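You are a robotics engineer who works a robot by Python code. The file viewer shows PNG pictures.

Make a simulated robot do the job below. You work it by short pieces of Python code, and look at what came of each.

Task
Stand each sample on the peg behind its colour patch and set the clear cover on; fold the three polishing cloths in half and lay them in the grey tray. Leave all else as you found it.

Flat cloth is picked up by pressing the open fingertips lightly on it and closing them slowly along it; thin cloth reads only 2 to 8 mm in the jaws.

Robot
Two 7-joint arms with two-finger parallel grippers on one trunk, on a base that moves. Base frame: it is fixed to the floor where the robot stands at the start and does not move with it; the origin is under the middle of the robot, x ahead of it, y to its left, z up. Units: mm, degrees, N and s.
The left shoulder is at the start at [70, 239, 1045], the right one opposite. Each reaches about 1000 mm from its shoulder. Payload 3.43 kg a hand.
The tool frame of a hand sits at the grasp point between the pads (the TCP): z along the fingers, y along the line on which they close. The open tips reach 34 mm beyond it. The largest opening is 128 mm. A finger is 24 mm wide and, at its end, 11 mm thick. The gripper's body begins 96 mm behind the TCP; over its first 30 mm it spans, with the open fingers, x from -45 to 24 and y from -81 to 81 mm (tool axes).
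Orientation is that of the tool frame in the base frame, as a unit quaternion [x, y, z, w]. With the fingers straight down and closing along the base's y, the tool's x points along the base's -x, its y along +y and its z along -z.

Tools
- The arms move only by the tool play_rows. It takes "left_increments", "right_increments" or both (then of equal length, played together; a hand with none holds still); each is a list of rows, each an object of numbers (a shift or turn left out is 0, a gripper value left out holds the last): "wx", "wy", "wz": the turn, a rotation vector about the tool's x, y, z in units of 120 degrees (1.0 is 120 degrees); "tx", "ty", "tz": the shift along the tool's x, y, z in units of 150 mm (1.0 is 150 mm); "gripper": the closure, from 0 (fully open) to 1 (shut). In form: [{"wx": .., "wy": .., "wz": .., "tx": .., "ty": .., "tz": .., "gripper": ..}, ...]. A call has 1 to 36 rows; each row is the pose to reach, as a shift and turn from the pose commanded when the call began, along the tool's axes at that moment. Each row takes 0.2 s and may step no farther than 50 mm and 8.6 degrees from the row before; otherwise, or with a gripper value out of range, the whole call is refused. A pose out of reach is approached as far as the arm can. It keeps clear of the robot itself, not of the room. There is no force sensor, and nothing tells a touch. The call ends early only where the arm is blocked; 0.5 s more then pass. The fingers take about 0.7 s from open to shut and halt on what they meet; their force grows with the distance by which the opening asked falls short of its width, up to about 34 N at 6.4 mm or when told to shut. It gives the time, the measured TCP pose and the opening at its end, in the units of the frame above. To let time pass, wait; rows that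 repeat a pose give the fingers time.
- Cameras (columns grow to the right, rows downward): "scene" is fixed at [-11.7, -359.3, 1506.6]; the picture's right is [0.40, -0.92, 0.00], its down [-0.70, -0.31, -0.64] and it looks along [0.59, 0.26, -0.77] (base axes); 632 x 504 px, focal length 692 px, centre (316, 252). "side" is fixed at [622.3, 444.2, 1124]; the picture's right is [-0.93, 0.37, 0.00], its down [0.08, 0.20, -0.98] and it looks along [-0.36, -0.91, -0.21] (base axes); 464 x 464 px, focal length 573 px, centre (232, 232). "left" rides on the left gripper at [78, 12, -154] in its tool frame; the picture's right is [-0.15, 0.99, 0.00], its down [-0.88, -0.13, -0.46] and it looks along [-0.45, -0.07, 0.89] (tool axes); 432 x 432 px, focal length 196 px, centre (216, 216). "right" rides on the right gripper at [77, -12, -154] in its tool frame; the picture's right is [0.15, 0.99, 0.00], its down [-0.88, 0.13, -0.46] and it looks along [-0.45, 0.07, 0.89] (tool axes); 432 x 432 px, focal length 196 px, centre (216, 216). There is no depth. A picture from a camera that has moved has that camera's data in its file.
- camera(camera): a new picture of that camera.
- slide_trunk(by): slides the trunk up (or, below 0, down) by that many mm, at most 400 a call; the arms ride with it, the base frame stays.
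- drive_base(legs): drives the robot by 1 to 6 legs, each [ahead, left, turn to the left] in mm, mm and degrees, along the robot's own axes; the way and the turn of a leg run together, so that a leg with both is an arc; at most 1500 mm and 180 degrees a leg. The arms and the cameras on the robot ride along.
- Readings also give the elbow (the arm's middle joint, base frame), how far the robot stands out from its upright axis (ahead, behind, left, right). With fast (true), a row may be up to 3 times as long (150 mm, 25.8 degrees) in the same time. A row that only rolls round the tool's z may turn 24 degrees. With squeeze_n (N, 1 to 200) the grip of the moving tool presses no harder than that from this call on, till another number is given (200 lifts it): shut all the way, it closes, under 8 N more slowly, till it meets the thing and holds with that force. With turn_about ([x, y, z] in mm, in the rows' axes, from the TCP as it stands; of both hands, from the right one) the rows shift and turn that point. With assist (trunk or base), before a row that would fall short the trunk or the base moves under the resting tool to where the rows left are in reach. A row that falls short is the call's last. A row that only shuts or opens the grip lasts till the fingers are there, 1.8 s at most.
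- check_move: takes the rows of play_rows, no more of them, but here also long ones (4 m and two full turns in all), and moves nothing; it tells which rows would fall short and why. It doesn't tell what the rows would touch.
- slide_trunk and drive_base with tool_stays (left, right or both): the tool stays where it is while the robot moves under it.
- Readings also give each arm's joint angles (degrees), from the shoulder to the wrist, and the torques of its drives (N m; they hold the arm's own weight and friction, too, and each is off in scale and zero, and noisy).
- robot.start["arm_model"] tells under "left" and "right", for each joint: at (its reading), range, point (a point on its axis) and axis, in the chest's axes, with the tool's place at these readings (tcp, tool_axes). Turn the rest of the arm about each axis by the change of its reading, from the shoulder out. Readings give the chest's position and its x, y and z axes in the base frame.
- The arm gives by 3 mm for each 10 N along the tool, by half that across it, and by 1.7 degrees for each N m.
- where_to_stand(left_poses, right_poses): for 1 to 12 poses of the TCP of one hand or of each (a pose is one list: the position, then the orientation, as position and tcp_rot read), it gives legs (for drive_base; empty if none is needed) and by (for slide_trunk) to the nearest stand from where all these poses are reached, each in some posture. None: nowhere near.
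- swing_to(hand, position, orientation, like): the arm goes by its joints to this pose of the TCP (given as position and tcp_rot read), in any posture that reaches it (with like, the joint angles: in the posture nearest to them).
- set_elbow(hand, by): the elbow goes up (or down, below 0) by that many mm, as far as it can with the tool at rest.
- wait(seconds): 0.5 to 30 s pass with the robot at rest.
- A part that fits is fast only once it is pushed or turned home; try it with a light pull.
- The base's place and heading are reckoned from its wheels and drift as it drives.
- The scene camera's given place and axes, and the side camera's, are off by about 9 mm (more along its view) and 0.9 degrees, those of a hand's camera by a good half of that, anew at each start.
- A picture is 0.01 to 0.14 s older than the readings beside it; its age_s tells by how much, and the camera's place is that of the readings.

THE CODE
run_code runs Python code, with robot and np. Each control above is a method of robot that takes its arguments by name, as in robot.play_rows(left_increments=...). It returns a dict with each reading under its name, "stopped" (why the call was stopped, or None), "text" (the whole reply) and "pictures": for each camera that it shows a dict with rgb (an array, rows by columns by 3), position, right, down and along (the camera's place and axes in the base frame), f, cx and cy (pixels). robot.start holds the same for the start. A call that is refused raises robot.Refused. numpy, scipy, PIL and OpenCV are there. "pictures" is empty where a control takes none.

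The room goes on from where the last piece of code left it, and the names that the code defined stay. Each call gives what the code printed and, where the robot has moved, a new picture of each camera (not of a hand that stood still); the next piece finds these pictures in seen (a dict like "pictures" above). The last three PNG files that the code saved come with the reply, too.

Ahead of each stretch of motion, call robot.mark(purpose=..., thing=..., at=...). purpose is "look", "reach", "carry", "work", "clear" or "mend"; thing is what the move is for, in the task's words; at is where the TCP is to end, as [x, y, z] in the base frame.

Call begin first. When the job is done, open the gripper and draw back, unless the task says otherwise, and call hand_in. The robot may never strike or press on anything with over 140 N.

Request:
begin()

```text
The code runs in /workdir/runs/start0.
t: 0.0
left_position: [522.4, 2.2, 1022.2]
left_tcp_rot: [0.0, 1.0, 0.0, 0.0]
left_opening: 128.0
left_joint angles: [109.1, 16.4, -81.1, 99.2, -69.5, 100.6, -93.9]
left_joint torques: [18.49, -0.99, 8.99, -2.83, 0.26, -0.19, 0.02]
left_elbow: [465.0, 330.0, 1187.0]
right_position: [461.5, -383.5, 1052.4]
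right_tcp_rot: [0.001, 1.0, 0.0, 0.0]
right_opening: 128.0
right_joint angles: [-17.1, 127.2, 32.8, 113.5, -53.4, 85.4, -141.6]
right_joint torques: [15.06, 13.88, 7.56, -4.76, 0.08, -0.01, 0.01]
right_elbow: [176.0, -570.0, 1298.0]
trunk travel left (down, up): [-525.0, 415.0]
robot x, y, heading: [1.5, -0.5, -0.0]
stands out: [580.0, 300.0, 390.0, 660.0]
chest position: [3.7, -1.4, 1044.5]
chest axes: [[1.0, 0.0, -0.0035], [0.0, 1.0, 0.0014], [0.0035, -0.0014, 1.0]]
at 0 s; pictures: scene, right, left, side
```

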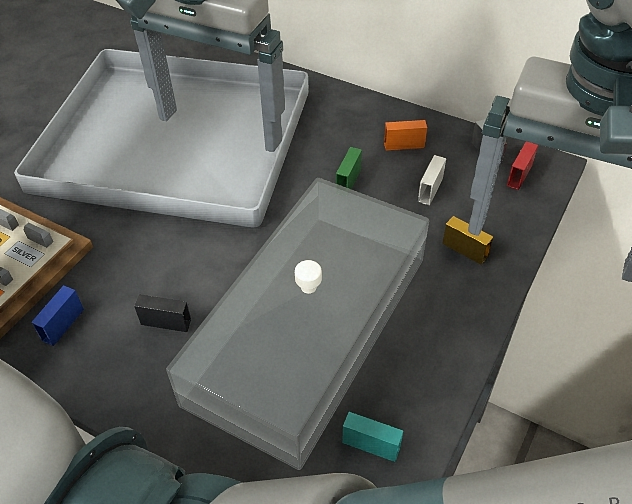

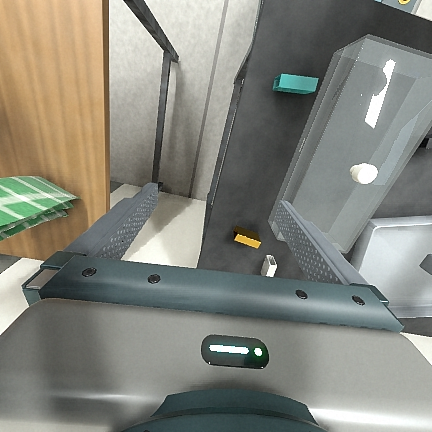

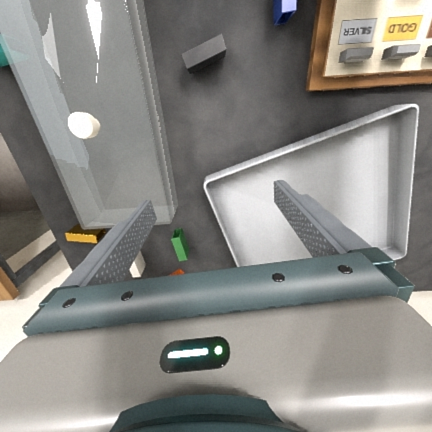

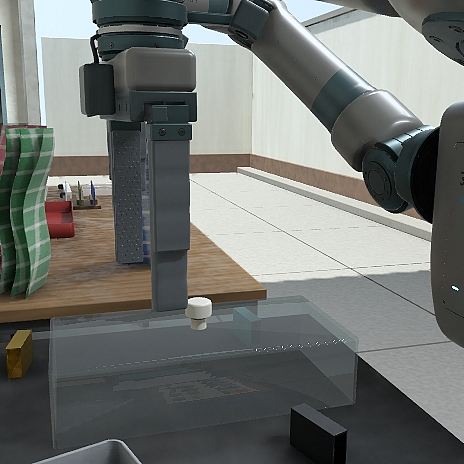

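```python
import numpy as np, cv2, os
from PIL import Image
print(os.getcwd())
s=robot.start
print([k for k in s])
print(s['text'])
for k,p in s['pictures'].items():
    print(k,{a:b for a,b in p.items() if a!='rgb'})
print(s['arm_model'])
def save(p,name,scale=2,crop=None):
    im=p['rgb'] if isinstance(p,dict) else p
    if crop: im=im[crop[1]:crop[3],crop[0]:crop[2]]
    im=cv2.resize(np.ascontiguousarray(im),None,fx=scale,fy=scale,interpolation=cv2.INTER_CUBIC)
    Image.fromarray(im).save(name)
P0=s['pictures']
save(P0['scene'],'a.png',2)
save(P0['left'],'b.png',3)
save(P0['right'],'c.png',3)
```

```text
/workdir/runs/start0
['stopped', 'text', 't', 'left_position', 'left_tcp_rot', 'left_opening', 'left_joint angles', 'left_joint torques', 'left_elbow', 'right_position', 'right_tcp_rot', 'right_opening', 'right_joint angles', 'right_joint torques', 'right_elbow', 'trunk travel left (down, up)', 'robot x, y, heading', 'stands out', 'chest position', 'chest axes', 'pictures', 'arm_model']
t: 0.0
left_position: [522.4, 2.2, 1022.2]
left_tcp_rot: [0.0, 1.0, 0.0, 0.0]
left_opening: 128.0
left_joint angles: [109.1, 16.4, -81.1, 99.2, -69.5, 100.6, -93.9]
left_joint torques: [18.49, -0.99, 8.99, -2.83, 0.26, -0.19, 0.02]
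left_elbow: [465.0, 330.0, 1187.0]
right_position: [461.5, -383.5, 1052.4]
right_tcp_rot: [0.001, 1.0, 0.0, 0.0]
right_opening: 128.0
right_joint angles: [-17.1, 127.2, 32.8, 113.5, -53.4, 85.4, -141.6]
right_joint torques: [15.06, 13.88, 7.56, -4.76, 0.08, -0.01, 0.01]
right_elbow: [176.0, -570.0, 1298.0]
trunk travel left (down, up): [-525.0, 415.0]
robot x, y, heading: [1.5, -0.5, -0.0]
stands out: [580.0, 300.0, 390.0, 660.0]
chest position: [3.7, -1.4, 1044.5]
chest axes: [[1.0, 0.0, -0.0035], [0.0, 1.0, 0.0014], [0.0035, -0.0014, 1.0]]
scene {'position': array([ -11.7, -359.3, 1506.6]), 'right': array([ 0.4023, -0.9155,  0.    ]), 'down': array([-0.7033, -0.3091, -0.6401]), 'along': array([ 0.586 ,  0.2576, -0.7683]), 'f': 692.4, 'cx': 316.0, 'cy': 252.0, 'age_s': 0.031}
right {'position': array([ 384.1, -394.9, 1207.1]), 'right': array([-1.449e-01,  9.894e-01, -4.000e-04]), 'down': array([0.8807, 0.1291, 0.4556]), 'along': array([ 0.4509,  0.0657, -0.8902]), 'f': 195.7, 'cx': 216.0, 'cy': 216.0, 'age_s': 0.015}
left {'position': array([ 444.7,   13.3, 1174.8]), 'right': array([ 0.1453,  0.9894, -0.0011]), 'down': array([ 0.8808, -0.1288,  0.4557]), 'along': array([ 0.4508, -0.0671, -0.8902]), 'f': 195.7, 'cx': 216.0, 'cy': 216.0, 'age_s': 0.019}
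side {'position': array([ 622.3,  444.2, 1124. ]), 'right': array([-0.9286,  0.371 ,  0.    ]), 'down': array([ 0.0782,  0.1958, -0.9775]), 'along': array([-0.3627, -0.9077, -0.2109]), 'f': 573.2, 'cx': 232.0, 'cy': 232.0, 'age_s': 0.046}
{'left': {'at': [109.06, 16.45, -81.08, 99.18, -69.49, 100.55, -93.86], 'range': [[-66.0, 170.0], [-23.0, 147.0], [-147.0, 147.0], [2.0, 144.0], [-164.0, 164.0], [-115.0, 115.0], [-172.0, 172.0]], 'point': [[66.3, 164.7, 0.4], [66.3, 240.9, 0.3], [182.7, 277.3, 40.9], [461.1, 331.4, 143.5], [498.5, 230.1, 175.0], [513.5, 5.7, 217.7], [513.9, 5.5, 162.7]], 'axis': [[0.0, -1.0, 0.0014], [-0.3299, 0.0013, 0.944], [-0.9054, -0.2836, -0.3161], [0.3674, -0.1499, -0.9179], [-0.0657, 0.9803, -0.1864], [0.9977, 0.0681, 0.0065], [-0.0067, 0.0029, 1.0]], 'slides': [False, False, False, False, False, False, False], 'tcp': [515.1, 5.0, -18.3], 'tool_axes': [[-1.0, -0.0007, -0.0067], [-0.0007, 1.0, -0.0029], [0.0067, -0.0029, -1.0]]}, 'right': {'at': [-17.06, 127.16, 32.79, 113.5, -53.45, 85.42, -141.58], 'range': [[-66.0, 170.0], [-23.0, 147.0], [-147.0, 147.0], [2.0, 144.0], [-164.0, 164.0], [-115.0, 115.0], [-172.0, 172.0]], 'point': [[66.3, -161.9, 0.8], [66.3, -238.0, 0.9], [88.8, -340.3, 75.4], [171.7, -568.4, 254.6], [273.3, -521.4, 265.9], [452.5, -380.1, 248.5], [452.8, -380.2, 193.5]], 'axis': [[0.0, -1.0, 0.0014], [-0.9571, 0.0004, 0.2899], [0.1751, -0.7962, 0.5792], [-0.3241, 0.5089, 0.7975], [0.7827, 0.6177, -0.076], [-0.6198, 0.7847, -0.0058], [0.0065, -0.0022, -1.0]], 'slides': [False, False, False, False, False, False, False], 'tcp': [454.0, -380.6, 12.5], 'tool_axes': [[-1.0, 0.002, -0.0066], [0.002, 1.0, -0.0022], [0.0065, -0.0022, -1.0]]}}
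at 0 s; pictures: a.png, b.png, c.png
```

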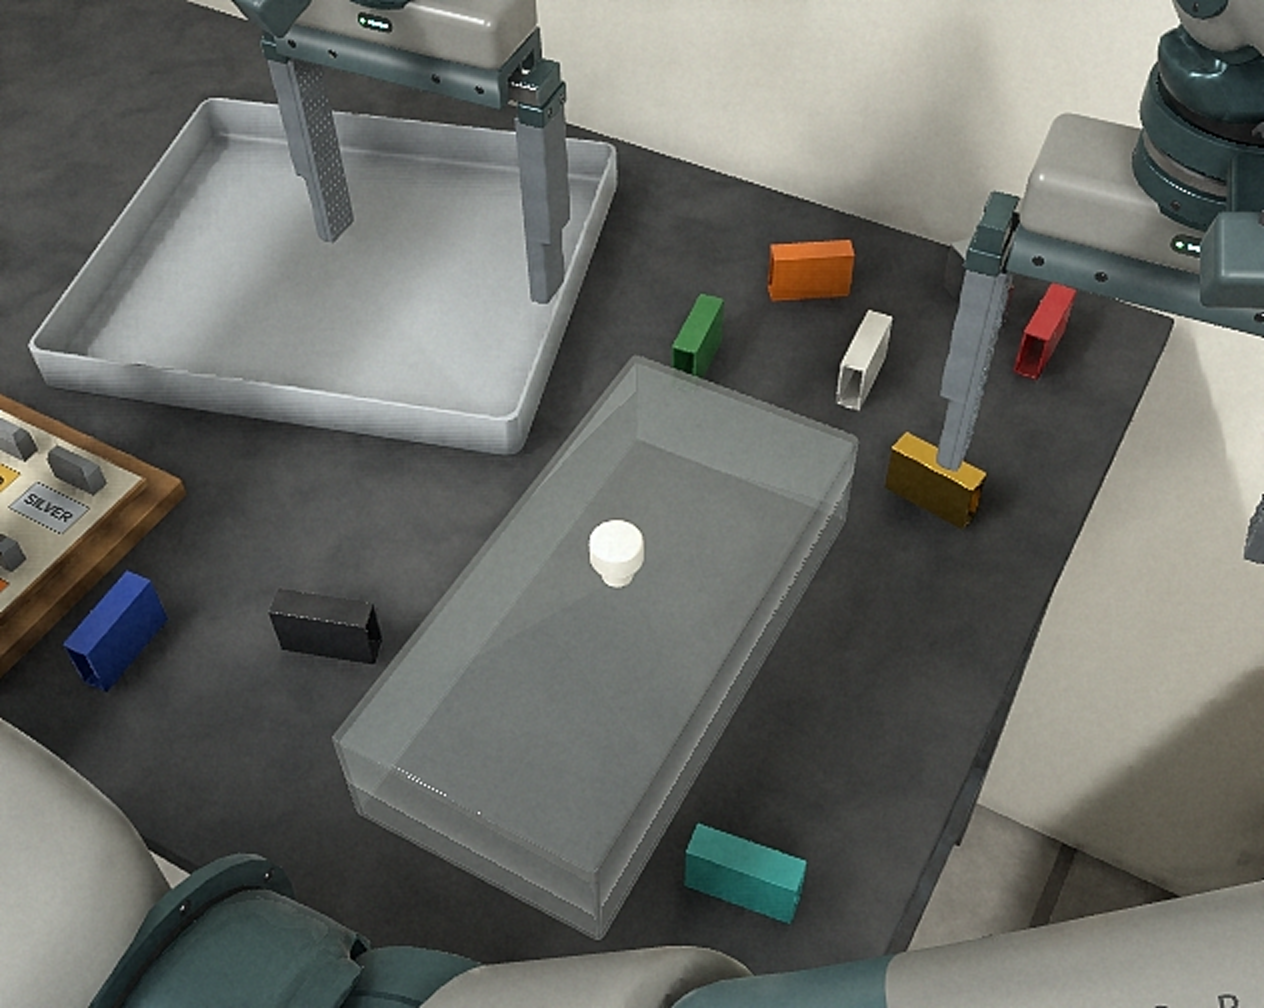

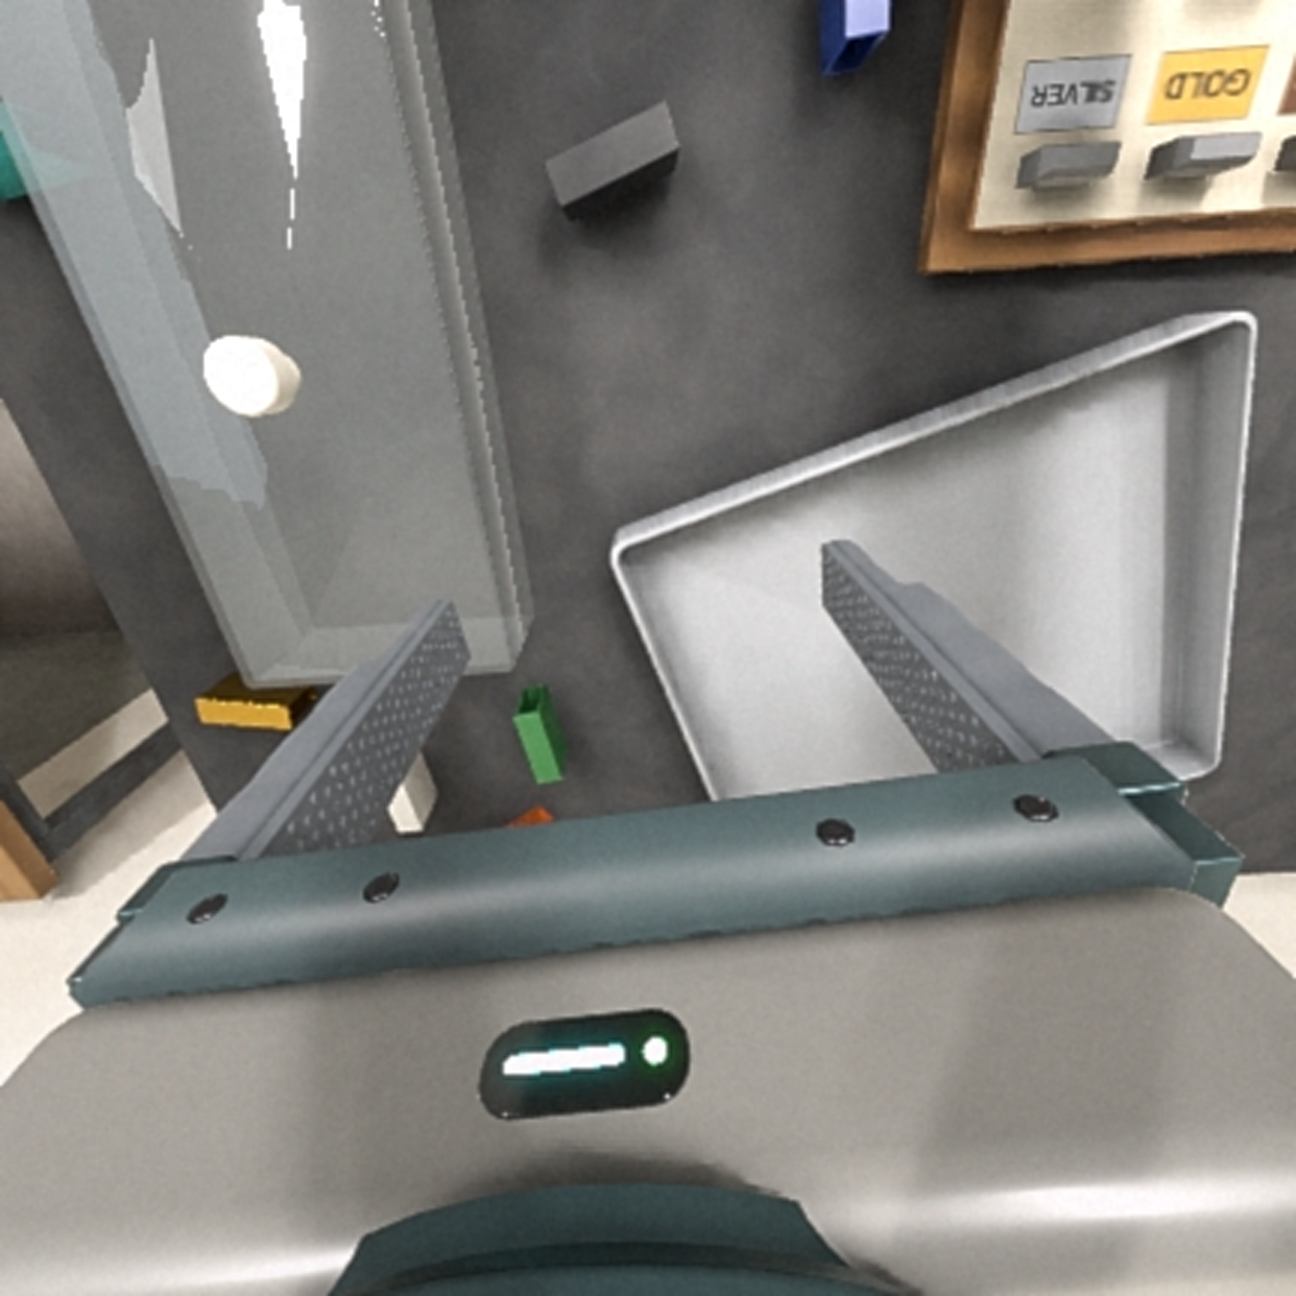

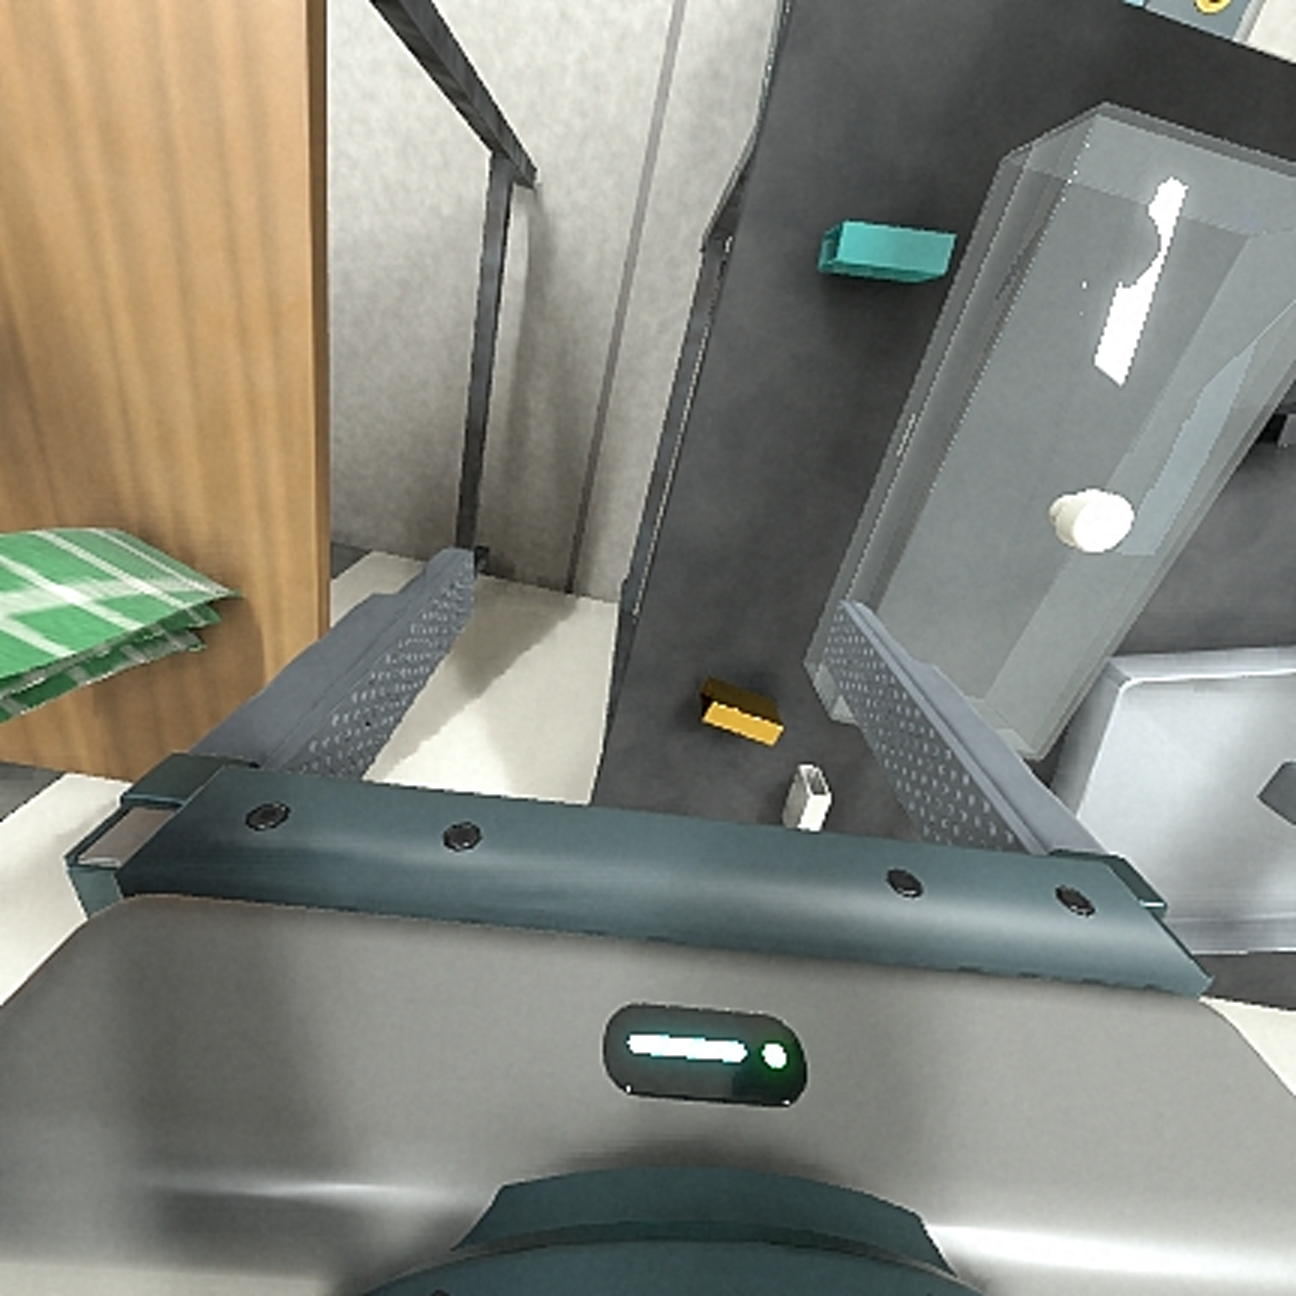

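```python
save(P0['side'],'a.png',3)
def ray(p,u,v):
    d=p['along']+p['right']*(u-p['cx'])/p['f']+p['down']*(v-p['cy'])/p['f']
    return np.array(p['position'],float),d/np.linalg.norm(d)
def onz(p,u,v,z):
    o,d=ray(p,u,v); return o+d*(z-o[2])/d[2]
def proj(p,X):
    X=np.asarray(X,float)-p['position']
    z=X@p['along']
    return np.stack([p['cx']+p['f']*(X@p['right'])/z,p['cy']+p['f']*(X@p['down'])/z],-1)
def tri(obs):
    A=np.zeros((3,3));b=np.zeros(3)
    for p,u,v in obs:
        o,d=ray(p,u,v);M=np.eye(3)-np.outer(d,d);A+=M;b+=M@o
    X=np.linalg.solve(A,b)
    return X.round(1),[np.round(proj(p,X)-[u,v],1).tolist() for p,u,v in obs]
S,L,R,D=P0['scene'],P0['left'],P0['right'],P0['side']
print('knob',tri([(S,308,270.5),(L,81,125.5),(R,366,173.5),(D,199,301)]))
print('tray corner',tri([(S,257,209),(L,206,184),(R,374,227)]))
print('board corner',tri([(S,92,244),(L,307,90)]))
print('gold',tri([(S,469,230),(L,82,237),(R,247,240),(D,19,338)]))
print('teal',tri([(S,375,425),(R,299,80)]))
print('black',tri([(S,162,302),(L,204,50),(D,320,418)]))
save(P0['scene'],'b.png',5,(0,180,200,380))
save(P0['scene'],'c.png',4,(320,90,600,290))
```

```text
knob (array([ 426.4, -156.1,  904.7]), [[-0.8, -5.6], [-1.5, -3.8], [-1.8, -2.3], [-2.3, 1.6]])
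tray corner (array([549.2, -22.1, 829.1]), [[-2.4, -5.1], [-0.7, -1.4], [-2.9, -1.4]])
board corner (array([428.7, 170. , 784.2]), [[-0.2, -0.0], [-0.1, 0.1]])
gold (array([ 620.8, -294.3,  835.6]), [[-3.5, -5.2], [-1.5, -1.4], [-2.2, -1.0], [-0.6, 1.5]])
teal (array([ 313.5, -278.9,  833.3]), [[-4.6, -4.4], [-3.6, -2.0]])
black (array([359.2,   7.4, 829.8]), [[-1.2, -0.9], [-1.0, -2.6], [-2.9, 1.7]])
at 0 s; pictures: a.png, b.png, c.png
```

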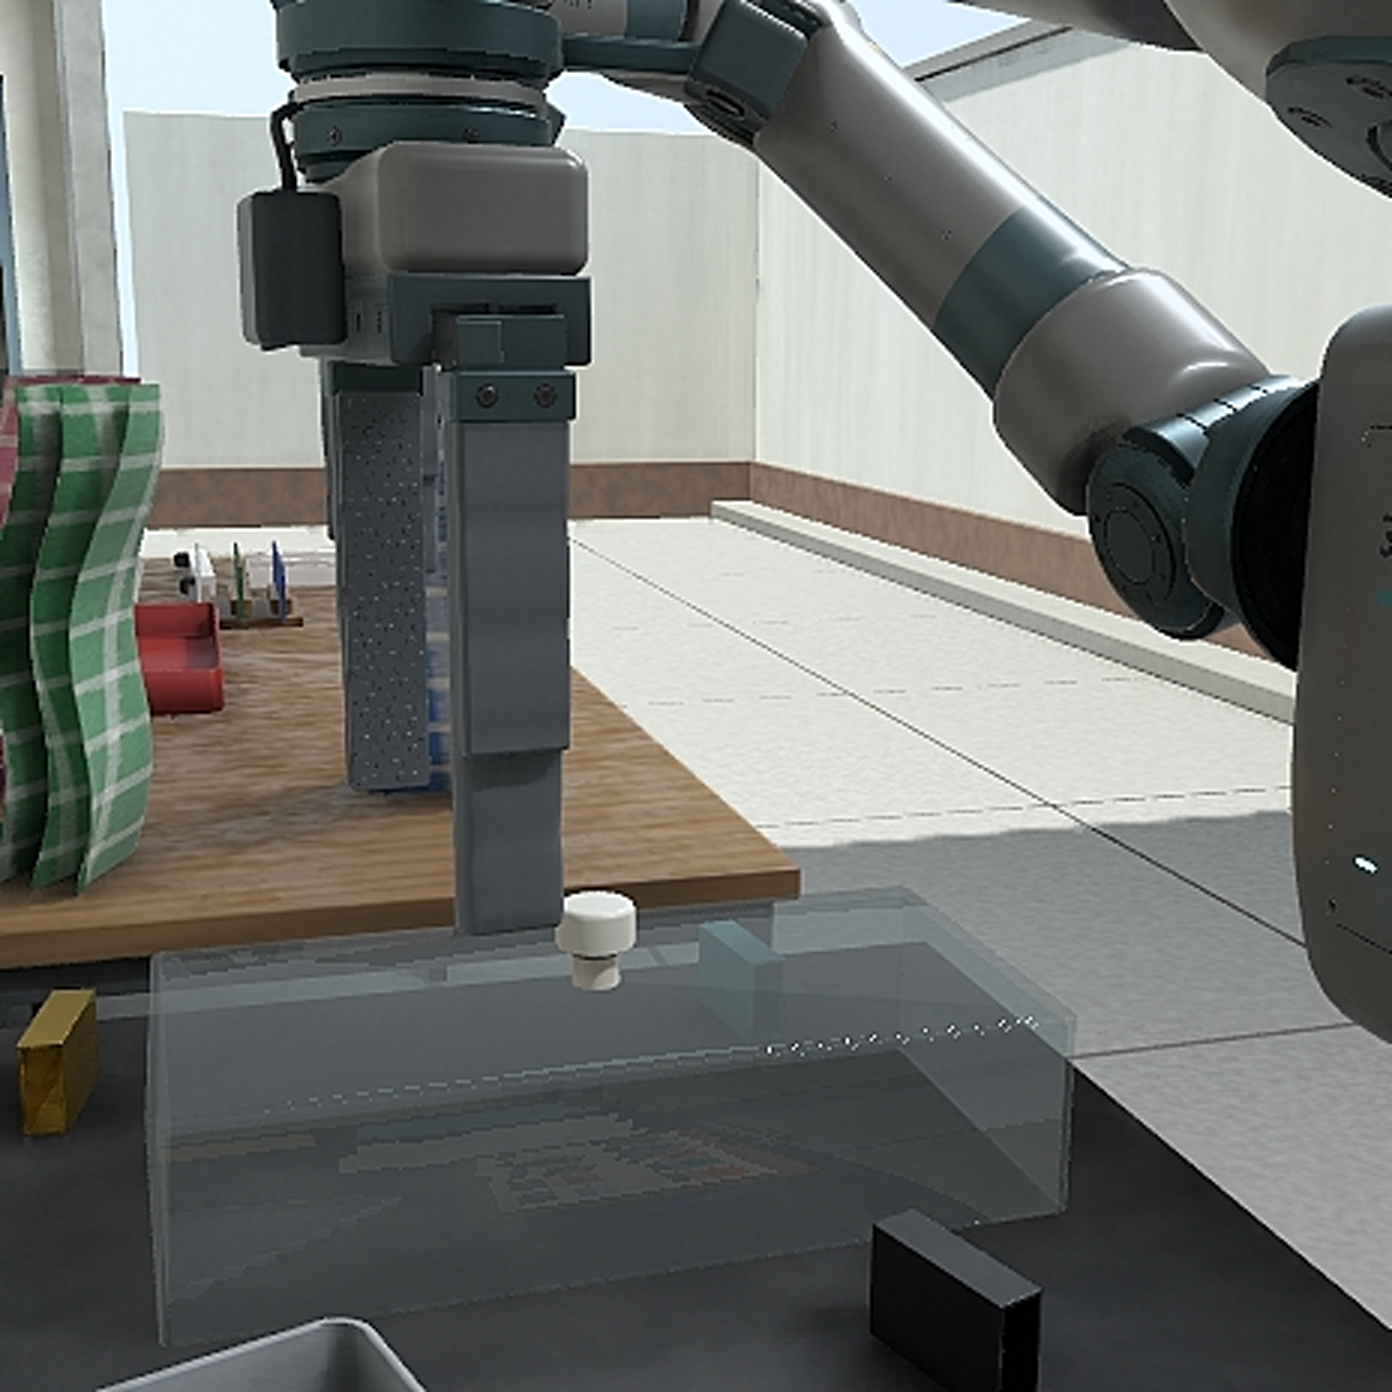

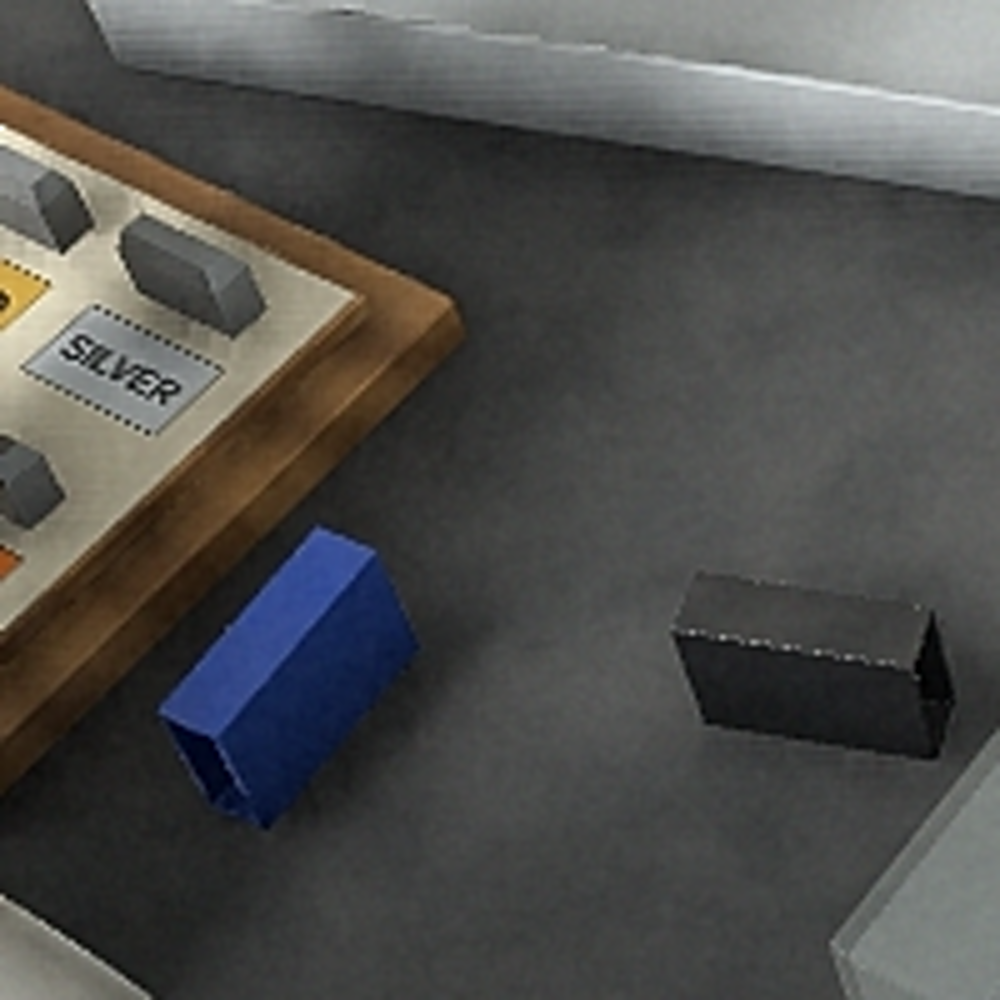

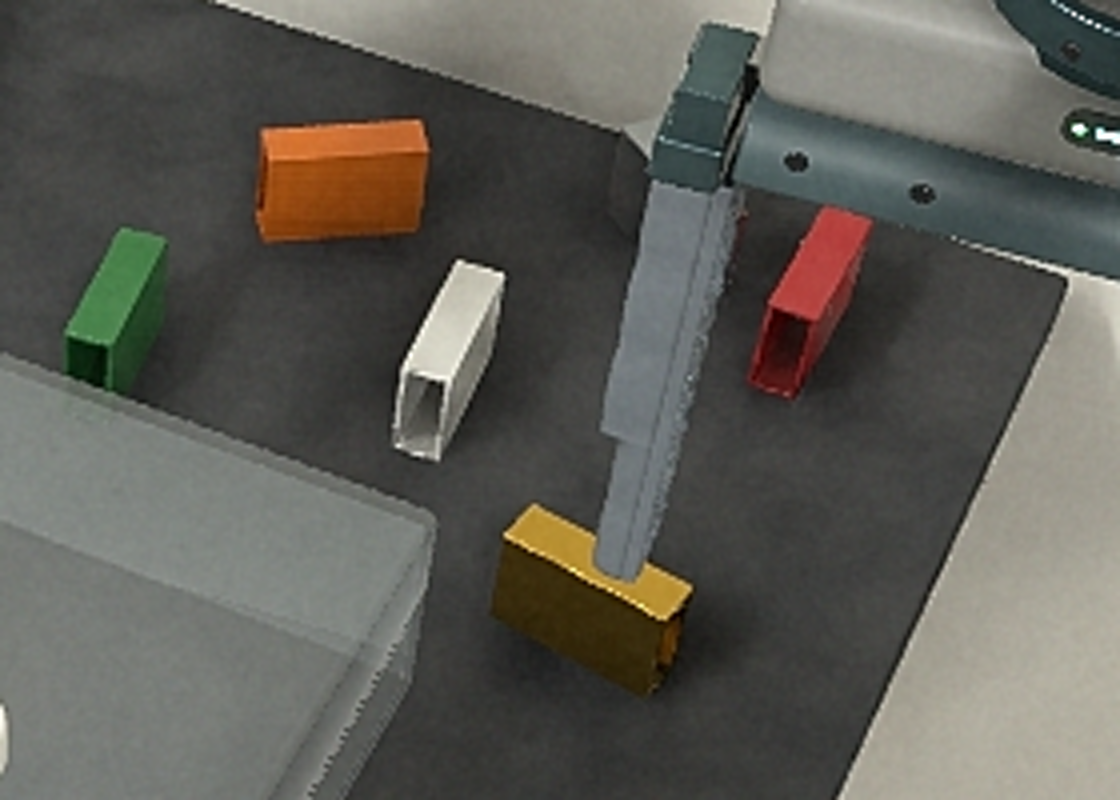

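```python
def mont(items,name,size=400,cols=3):
    tiles=[]
    for p,(u,v),r in items:
        im=np.pad(p['rgb'],((200,200),(200,200),(0,0)))
        u=int(round(u))+200;v=int(round(v))+200
        t=cv2.resize(np.ascontiguousarray(im[v-r:v+r,u-r:u+r]),(size,size),interpolation=cv2.INTER_CUBIC)
        t=(255*(t/255.)**0.75).astype(np.uint8)
        tiles.append(t)
    while len(tiles)%cols: tiles.append(np.zeros_like(tiles[0]))
    Image.fromarray(np.vstack([np.hstack(tiles[i:i+cols]) for i in range(0,len(tiles),cols)])).save(name)
mont([(L,(285,15),25),(L,(204,53),30),(L,(84,235),25),(D,(19,353),30),(D,(320,435),36),(R,(296,84),30),(R,(268,266),20),(S,(374,436),40),(S,(495,135),35)],'a.png')
for n,(u,v) in dict(tableFR=(586,159),near1=(0,358),near2=(95,436),right1=(447,472),far1=(95,0)).items():
    print(n,onz(S,u,v,797).round())
```

```text
tableFR [ 859. -419.  797.]
near1 [230. 155. 797.]
near2 [193.  -6. 797.]
right1 [ 309. -369.  797.]
far1 [934. 519. 797.]
at 0 s; pictures: a.png
```

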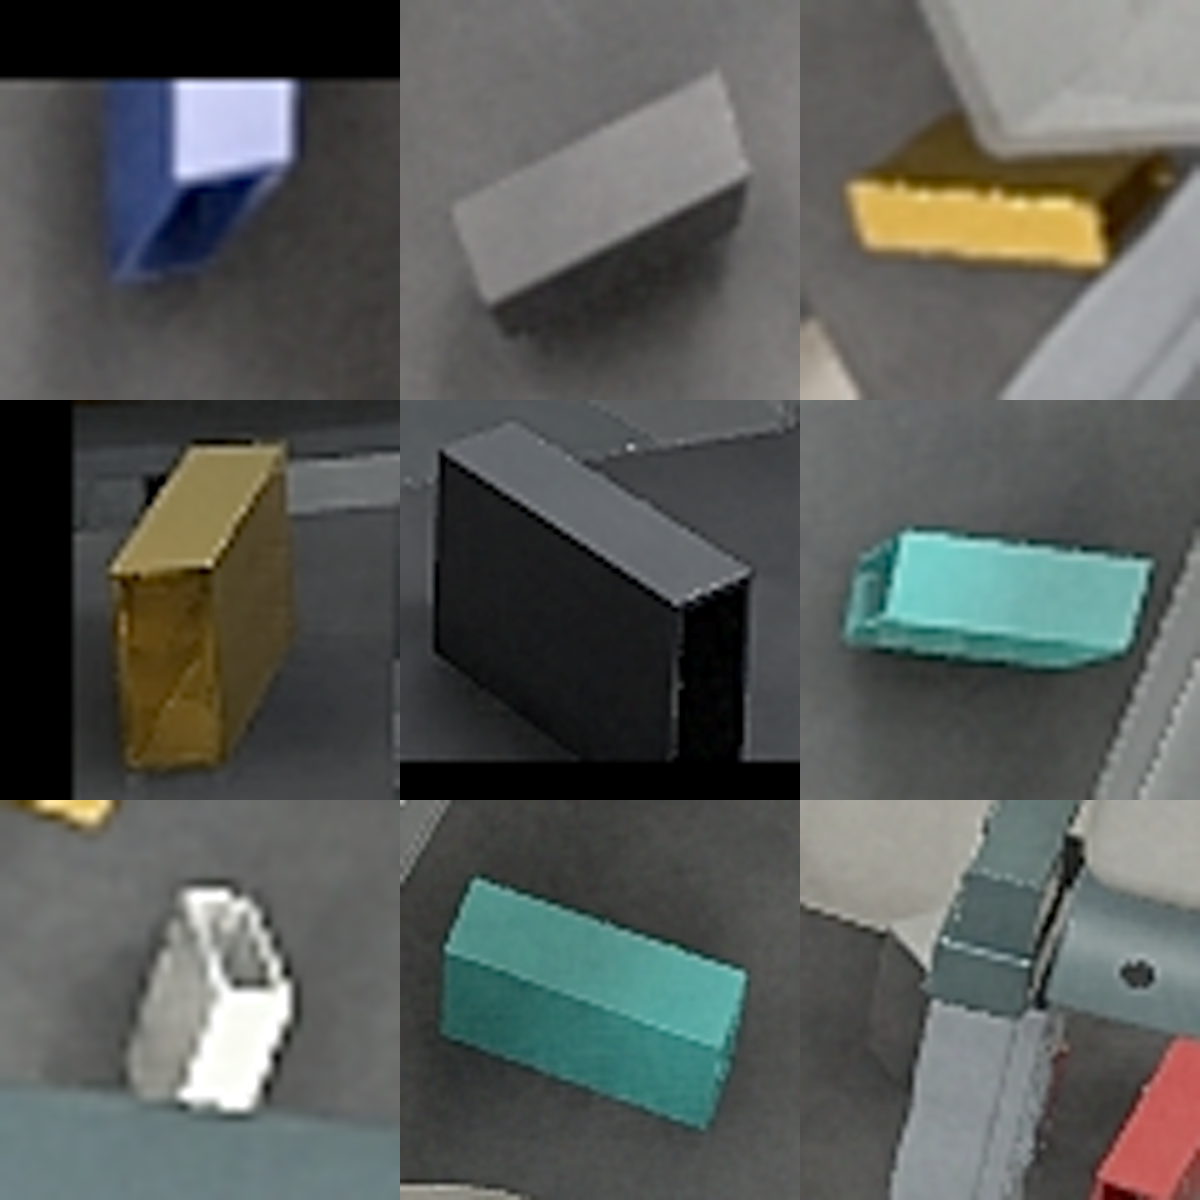

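```python
from scipy.spatial.transform import Rotation as Rot, Slerp
import time
cmd={h:(np.array(s[h+'_position'],float),Rot.from_quat(s[h+'_tcp_rot'])) for h in('left','right')}
grip={'left':0.0,'right':0.0}
last=s
DOWN=Rot.from_quat([0,1,0,0])
def rz(a): return Rot.from_euler('z',a,degrees=True)
def ry(a): return Rot.from_euler('y',a,degrees=True)
def rx(a): return Rot.from_euler('x',a,degrees=True)
def G(op): return float(np.clip(1-op/128.,0,1))
def torows(h,poses,base=None):
    p0,r0=base or cmd[h]; rows=[]
    for p,r,g in poses:
        t=r0.inv().apply(np.asarray(p,float)-p0)/150; w=(r0.inv()*r).as_rotvec(degrees=True)/120
        d=dict(tx=float(t[0]),ty=float(t[1]),tz=float(t[2]),wx=float(w[0]),wy=float(w[1]),wz=float(w[2]))
        if g is not None: d['gripper']=float(g)
        rows.append(d)
    return rows
def path(h,wps,v=44,w=7.8,blend=40,start=None,g0=None,n=None,ease=True):
    """wps: (pos,rot,grip or None). smooth blended path, rows <= v mm and w deg"""
    p0,r0=start or cmd[h]
    Ps=[np.array(p0,float)];Rs=[r0];Gs=[grip[h] if g0 is None else g0]
    for p,r,g in wps:
        Ps.append(np.array(p,float));Rs.append(Rs[-1] if r is None else r);Gs.append(Gs[-1] if g is None else g)
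    cost=[max(np.linalg.norm(Ps[i+1]-Ps[i])/v,np.degrees((Rs[i].inv()*Rs[i+1]).magnitude())/w,1e-3) for i in range(len(wps))]
    T=np.r_[0,np.cumsum(cost)];Ps=np.array(Ps)
    sl=Slerp(T,Rot.concatenate(Rs))
    def at(t):
        b=min(blend/v,t,T[-1]-t)
        ts=np.clip(t+np.linspace(-b,b,9),0,T[-1])
        return np.array([np.interp(ts,T,Ps[:,k]).mean() for k in range(3)]),(sl(ts).mean() if b>1e-6 else sl([np.clip(t,0,T[-1])])[0]),float(np.interp(t,T,Gs))
    N=n or max(1,int(np.ceil(T[-1]+(1.0 if ease and T[-1]>1 else 0))))
    wts=np.ones(N)
    if ease and N>=3: wts[0]=wts[-1]=0.5
    ts=np.cumsum(wts)/wts.sum()*T[-1]
    return [at(t) for t in ts]
views=[]
def show(r):
    print('t',r['t'],'stopped',r['stopped'])
    for h in('left','right'):
        print(h,r[h+'_position'],'err',np.round(np.array(r[h+'_position'])-cmd[h][0],1),round(np.degrees((cmd[h][1].inv()*Rot.from_quat(r[h+'_tcp_rot'])).magnitude()),1),'open',r[h+'_opening'],'q',r[h+'_joint angles'],'elb',r[h+'_elbow'])
def play(left=None,right=None,quiet=False,**kw):
    global last
    todo={h:list(x) for h,x in(('left',left),('right',right)) if x}
    N=max(len(x) for x in todo.values())
    for h in todo: todo[h]+= [todo[h][-1]]*(N-len(todo[h]))
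    for i in range(0,N,36):
        r=robot.play_rows(**{h+'_increments':torows(h,x[i:i+36]) for h,x in todo.items()},**kw)
        last=r
        for h,x in todo.items():
            p,q,g=x[i:i+36][-1]; cmd[h]=(np.array(p,float),q)
            if g is not None: grip[h]=g
        if r['stopped']:
            print(r['text']);break
    if not quiet: show(r)
    return r
def check(h,poses,base=None):
    r=robot.check_move(**{h+'_increments':torows(h,poses[:36],base)}); print(r['text']); return r
def snap(c):
    r=robot.camera(camera=c); p=r['pictures'][c]
    if c in('left','right'):
        p['tp']=np.array(last[c+'_position'],float);p['tr']=Rot.from_quat(last[c+'_tcp_rot']);p['op']=last[c+'_opening']
    p['name']=c;views.append(p);return p
for c in('left','right'):
    P0[c]['tp']=np.array(s[c+'_position'],float);P0[c]['tr']=Rot.from_quat(s[c+'_tcp_rot']);P0[c]['op']=128
for c in P0: P0[c]['name']=c
tgt=[420,380,1060]
pl=path('left',[(tgt,DOWN,None)])
check('left',pl)
robot.mark(purpose='look',thing='peg board and polishing cloths',at=tgt)
r=play(left=pl)
print(r['text']); print(r['pictures'].keys())
L1=snap('left'); save(L1,'a.png',3)
```

```text
every row is in reach
t 3.6 stopped None
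left [418.4, 380.6, 1060.6] err [-1.6  0.6  0.6] 0.0 open 128.0 q [122.9, 67.7, -85.9, 119.2, -60.6, 112.9, -121.9] elb [231.0, 623.0, 1152.0]
right [461.5, -382.5, 1052.6] err [0.  1.  0.2] 0.1 open 128.0 q [-17.3, 127.1, 32.8, 113.3, -53.5, 85.4, -141.7] elb [177.0, -570.0, 1297.0]
t: 3.6
left_position: [418.4, 380.6, 1060.6]
left_tcp_rot: [0.0, 1.0, 0.0, 0.0]
left_opening: 128.0
left_joint angles: [122.9, 67.7, -85.9, 119.2, -60.6, 112.9, -121.9]
left_joint torques: [9.93, -13.51, 7.57, -3.95, 0.21, 0.0, 0.0]
left_elbow: [231.0, 623.0, 1152.0]
right_position: [461.5, -382.5, 1052.6]
right_tcp_rot: [0.001, 1.0, 0.0, -0.001]
right_opening: 128.0
right_joint angles: [-17.3, 127.1, 32.8, 113.3, -53.5, 85.4, -141.7]
right_joint torques: [15.1, 13.57, 7.3, -4.47, 0.13, 0.03, 0.02]
right_elbow: [177.0, -570.0, 1297.0]
left joints allow a turn about the tool's z of: [50.0, -300.0]
trunk travel left (down, up): [-525.0, 415.0]
robot x, y, heading: [1.5, -0.5, -0.0]
stands out: [520.0, 300.0, 700.0, 660.0]
chest position: [2.8, 0.1, 1044.8]
chest axes: [[1.0, 0.0, -0.0027], [0.0, 1.0, -0.0001], [0.0027, 0.0001, 1.0]]
dict_keys([])
at 4 s; pictures: scene, left, side, a.png
```

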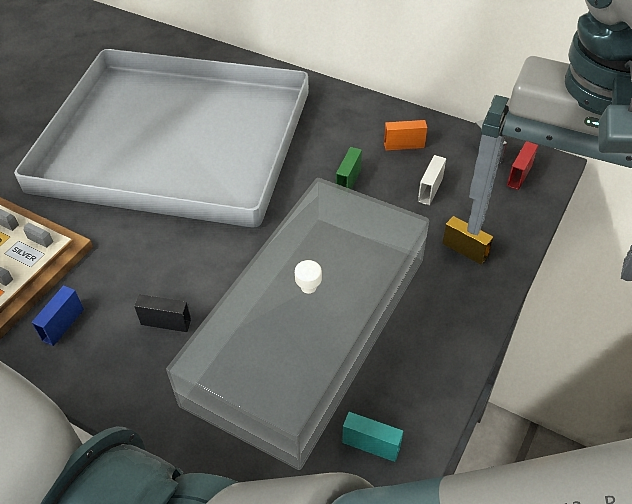

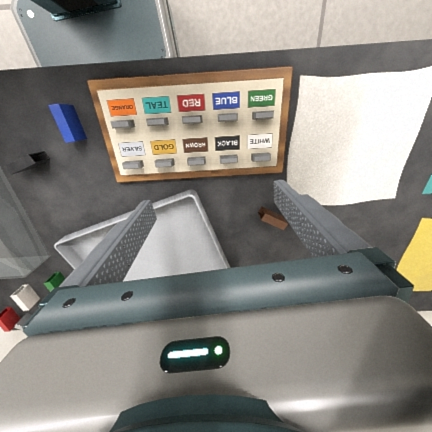

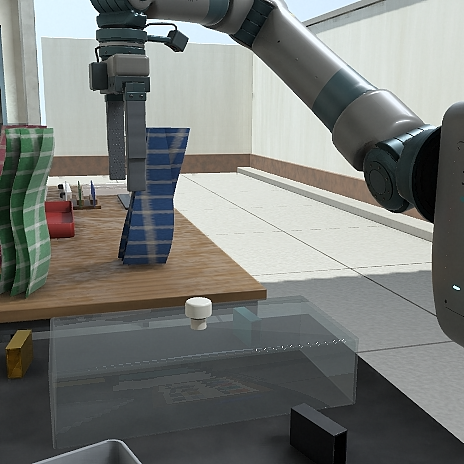

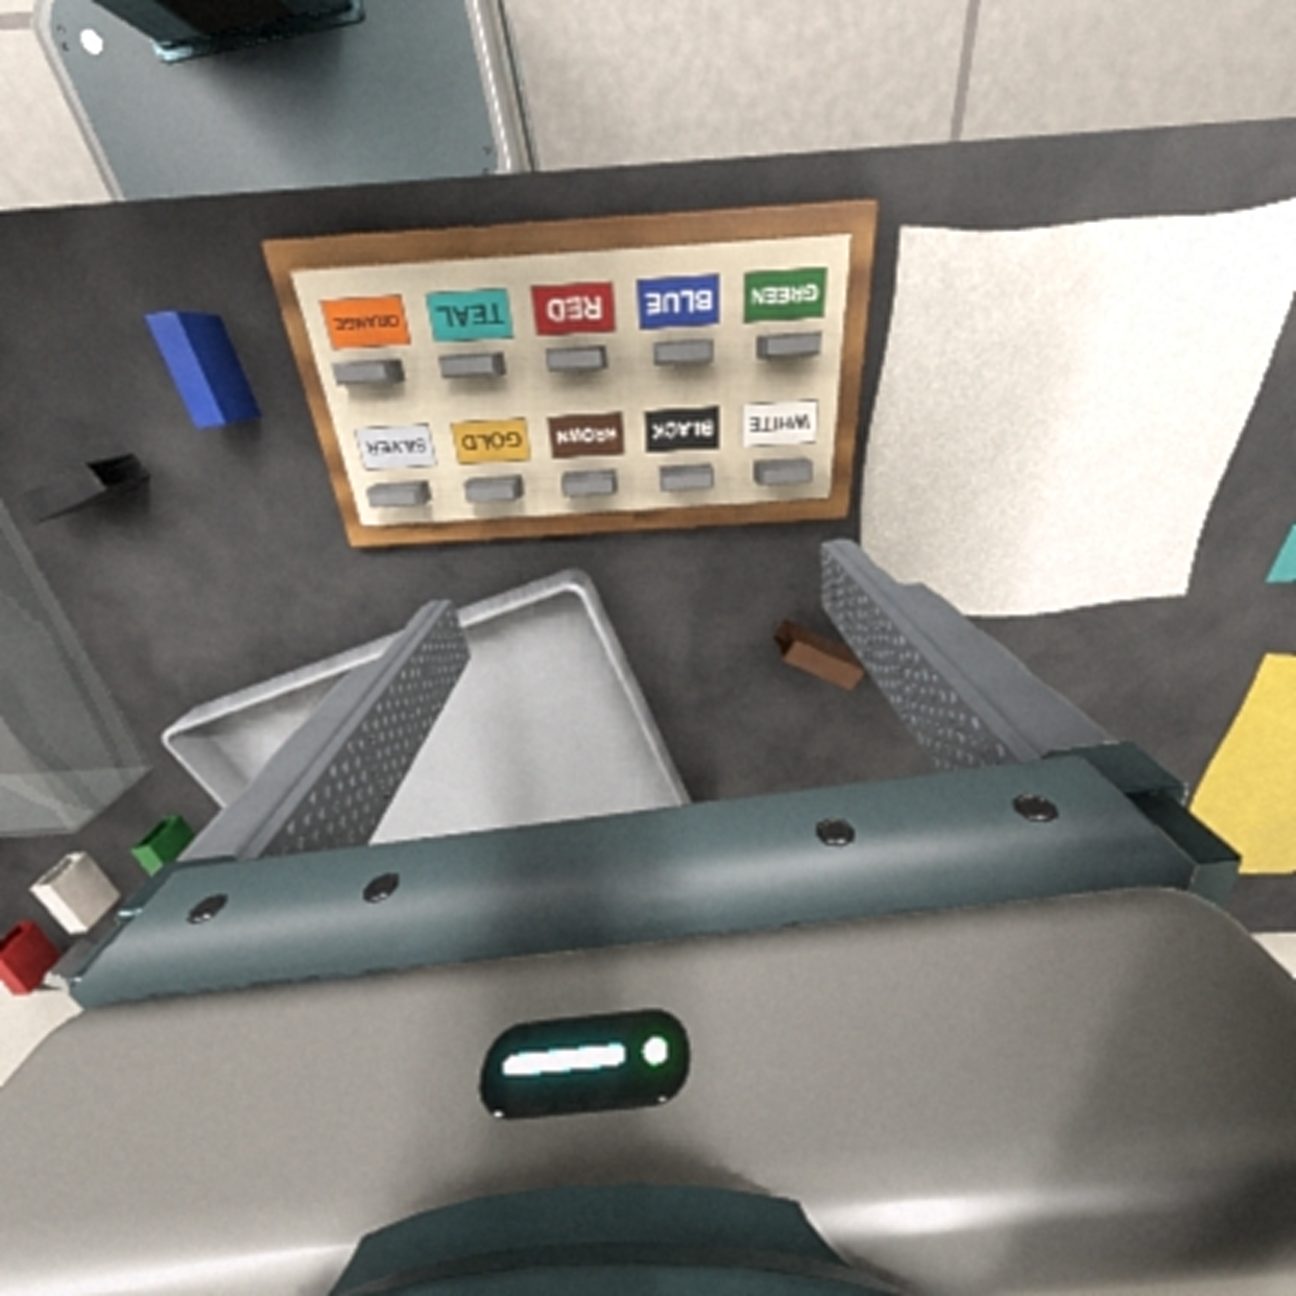

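```python
from scipy.optimize import least_squares
from scipy.ndimage import map_coordinates, gaussian_filter
S1=snap('scene');D1=snap('side')
for p in(P0['left'],L1,P0['right']):
    Rm=np.c_[p['right'],p['down'],p['along']]
    print(p['tr'].inv().apply(p['position']-p['tp']).round(2),(p['tr'].inv()*Rot.from_matrix(Rm)).as_rotvec(degrees=True).round(2))
L0=P0['left'];R0=P0['right']
def grid(p,name,crop,scale,step=10,gamma=0.8,lines=None,pts=None):
    x0,y0,x1,y1=crop
    im=cv2.resize(np.ascontiguousarray(p['rgb'][y0:y1,x0:x1]),None,fx=scale,fy=scale,interpolation=cv2.INTER_CUBIC)
    im=(255*(im/255.)**gamma).astype(np.uint8)
    if step:
        for x in range(-(-x0//step)*step,x1,step):
            cv2.line(im,(int((x-x0)*scale),0),(int((x-x0)*scale),8),(255,0,0),1);cv2.putText(im,str(x),(int((x-x0)*scale)+2,20),0,0.4,(255,60,0),1)
        for y in range(-(-y0//step)*step,y1,step):
            cv2.line(im,(0,int((y-y0)*scale)),(8,int((y-y0)*scale)),(255,0,0),1);cv2.putText(im,str(y),(10,int((y-y0)*scale)+4),0,0.4,(255,60,0),1)
    f=lambda q:(int(round(((q[0]-x0)*scale-0.5)*16)),int(round(((q[1]-y0)*scale-0.5)*16)))
    for a,b in ([] if lines is None else lines):
        if max(np.abs(a).max(),np.abs(b).max())<5000: cv2.line(im,f(a),f(b),(0,255,0),1,cv2.LINE_AA,4)
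    for a in ([] if pts is None else pts): cv2.circle(im,f(a),24,(255,0,255),-1,cv2.LINE_AA,4)
    if name: Image.fromarray(im).save(name)
    return im
grid(L0,'a.png',(300,0,432,100),9)
grid(L1,'b.png',(80,60,300,190),6)
grid(S1,'c.png',(0,195,100,340),8)
```

```text
[  77.7   11.1 -152.6] [-20.01 -23.26  96.3 ]
[  77.5   11.2 -152.6] [-20.04 -23.23  96.32]
[  77.38  -11.55 -154.7 ] [-22.32 -19.28  79.91]
at 4 s; pictures: a.png, b.png, c.png
```

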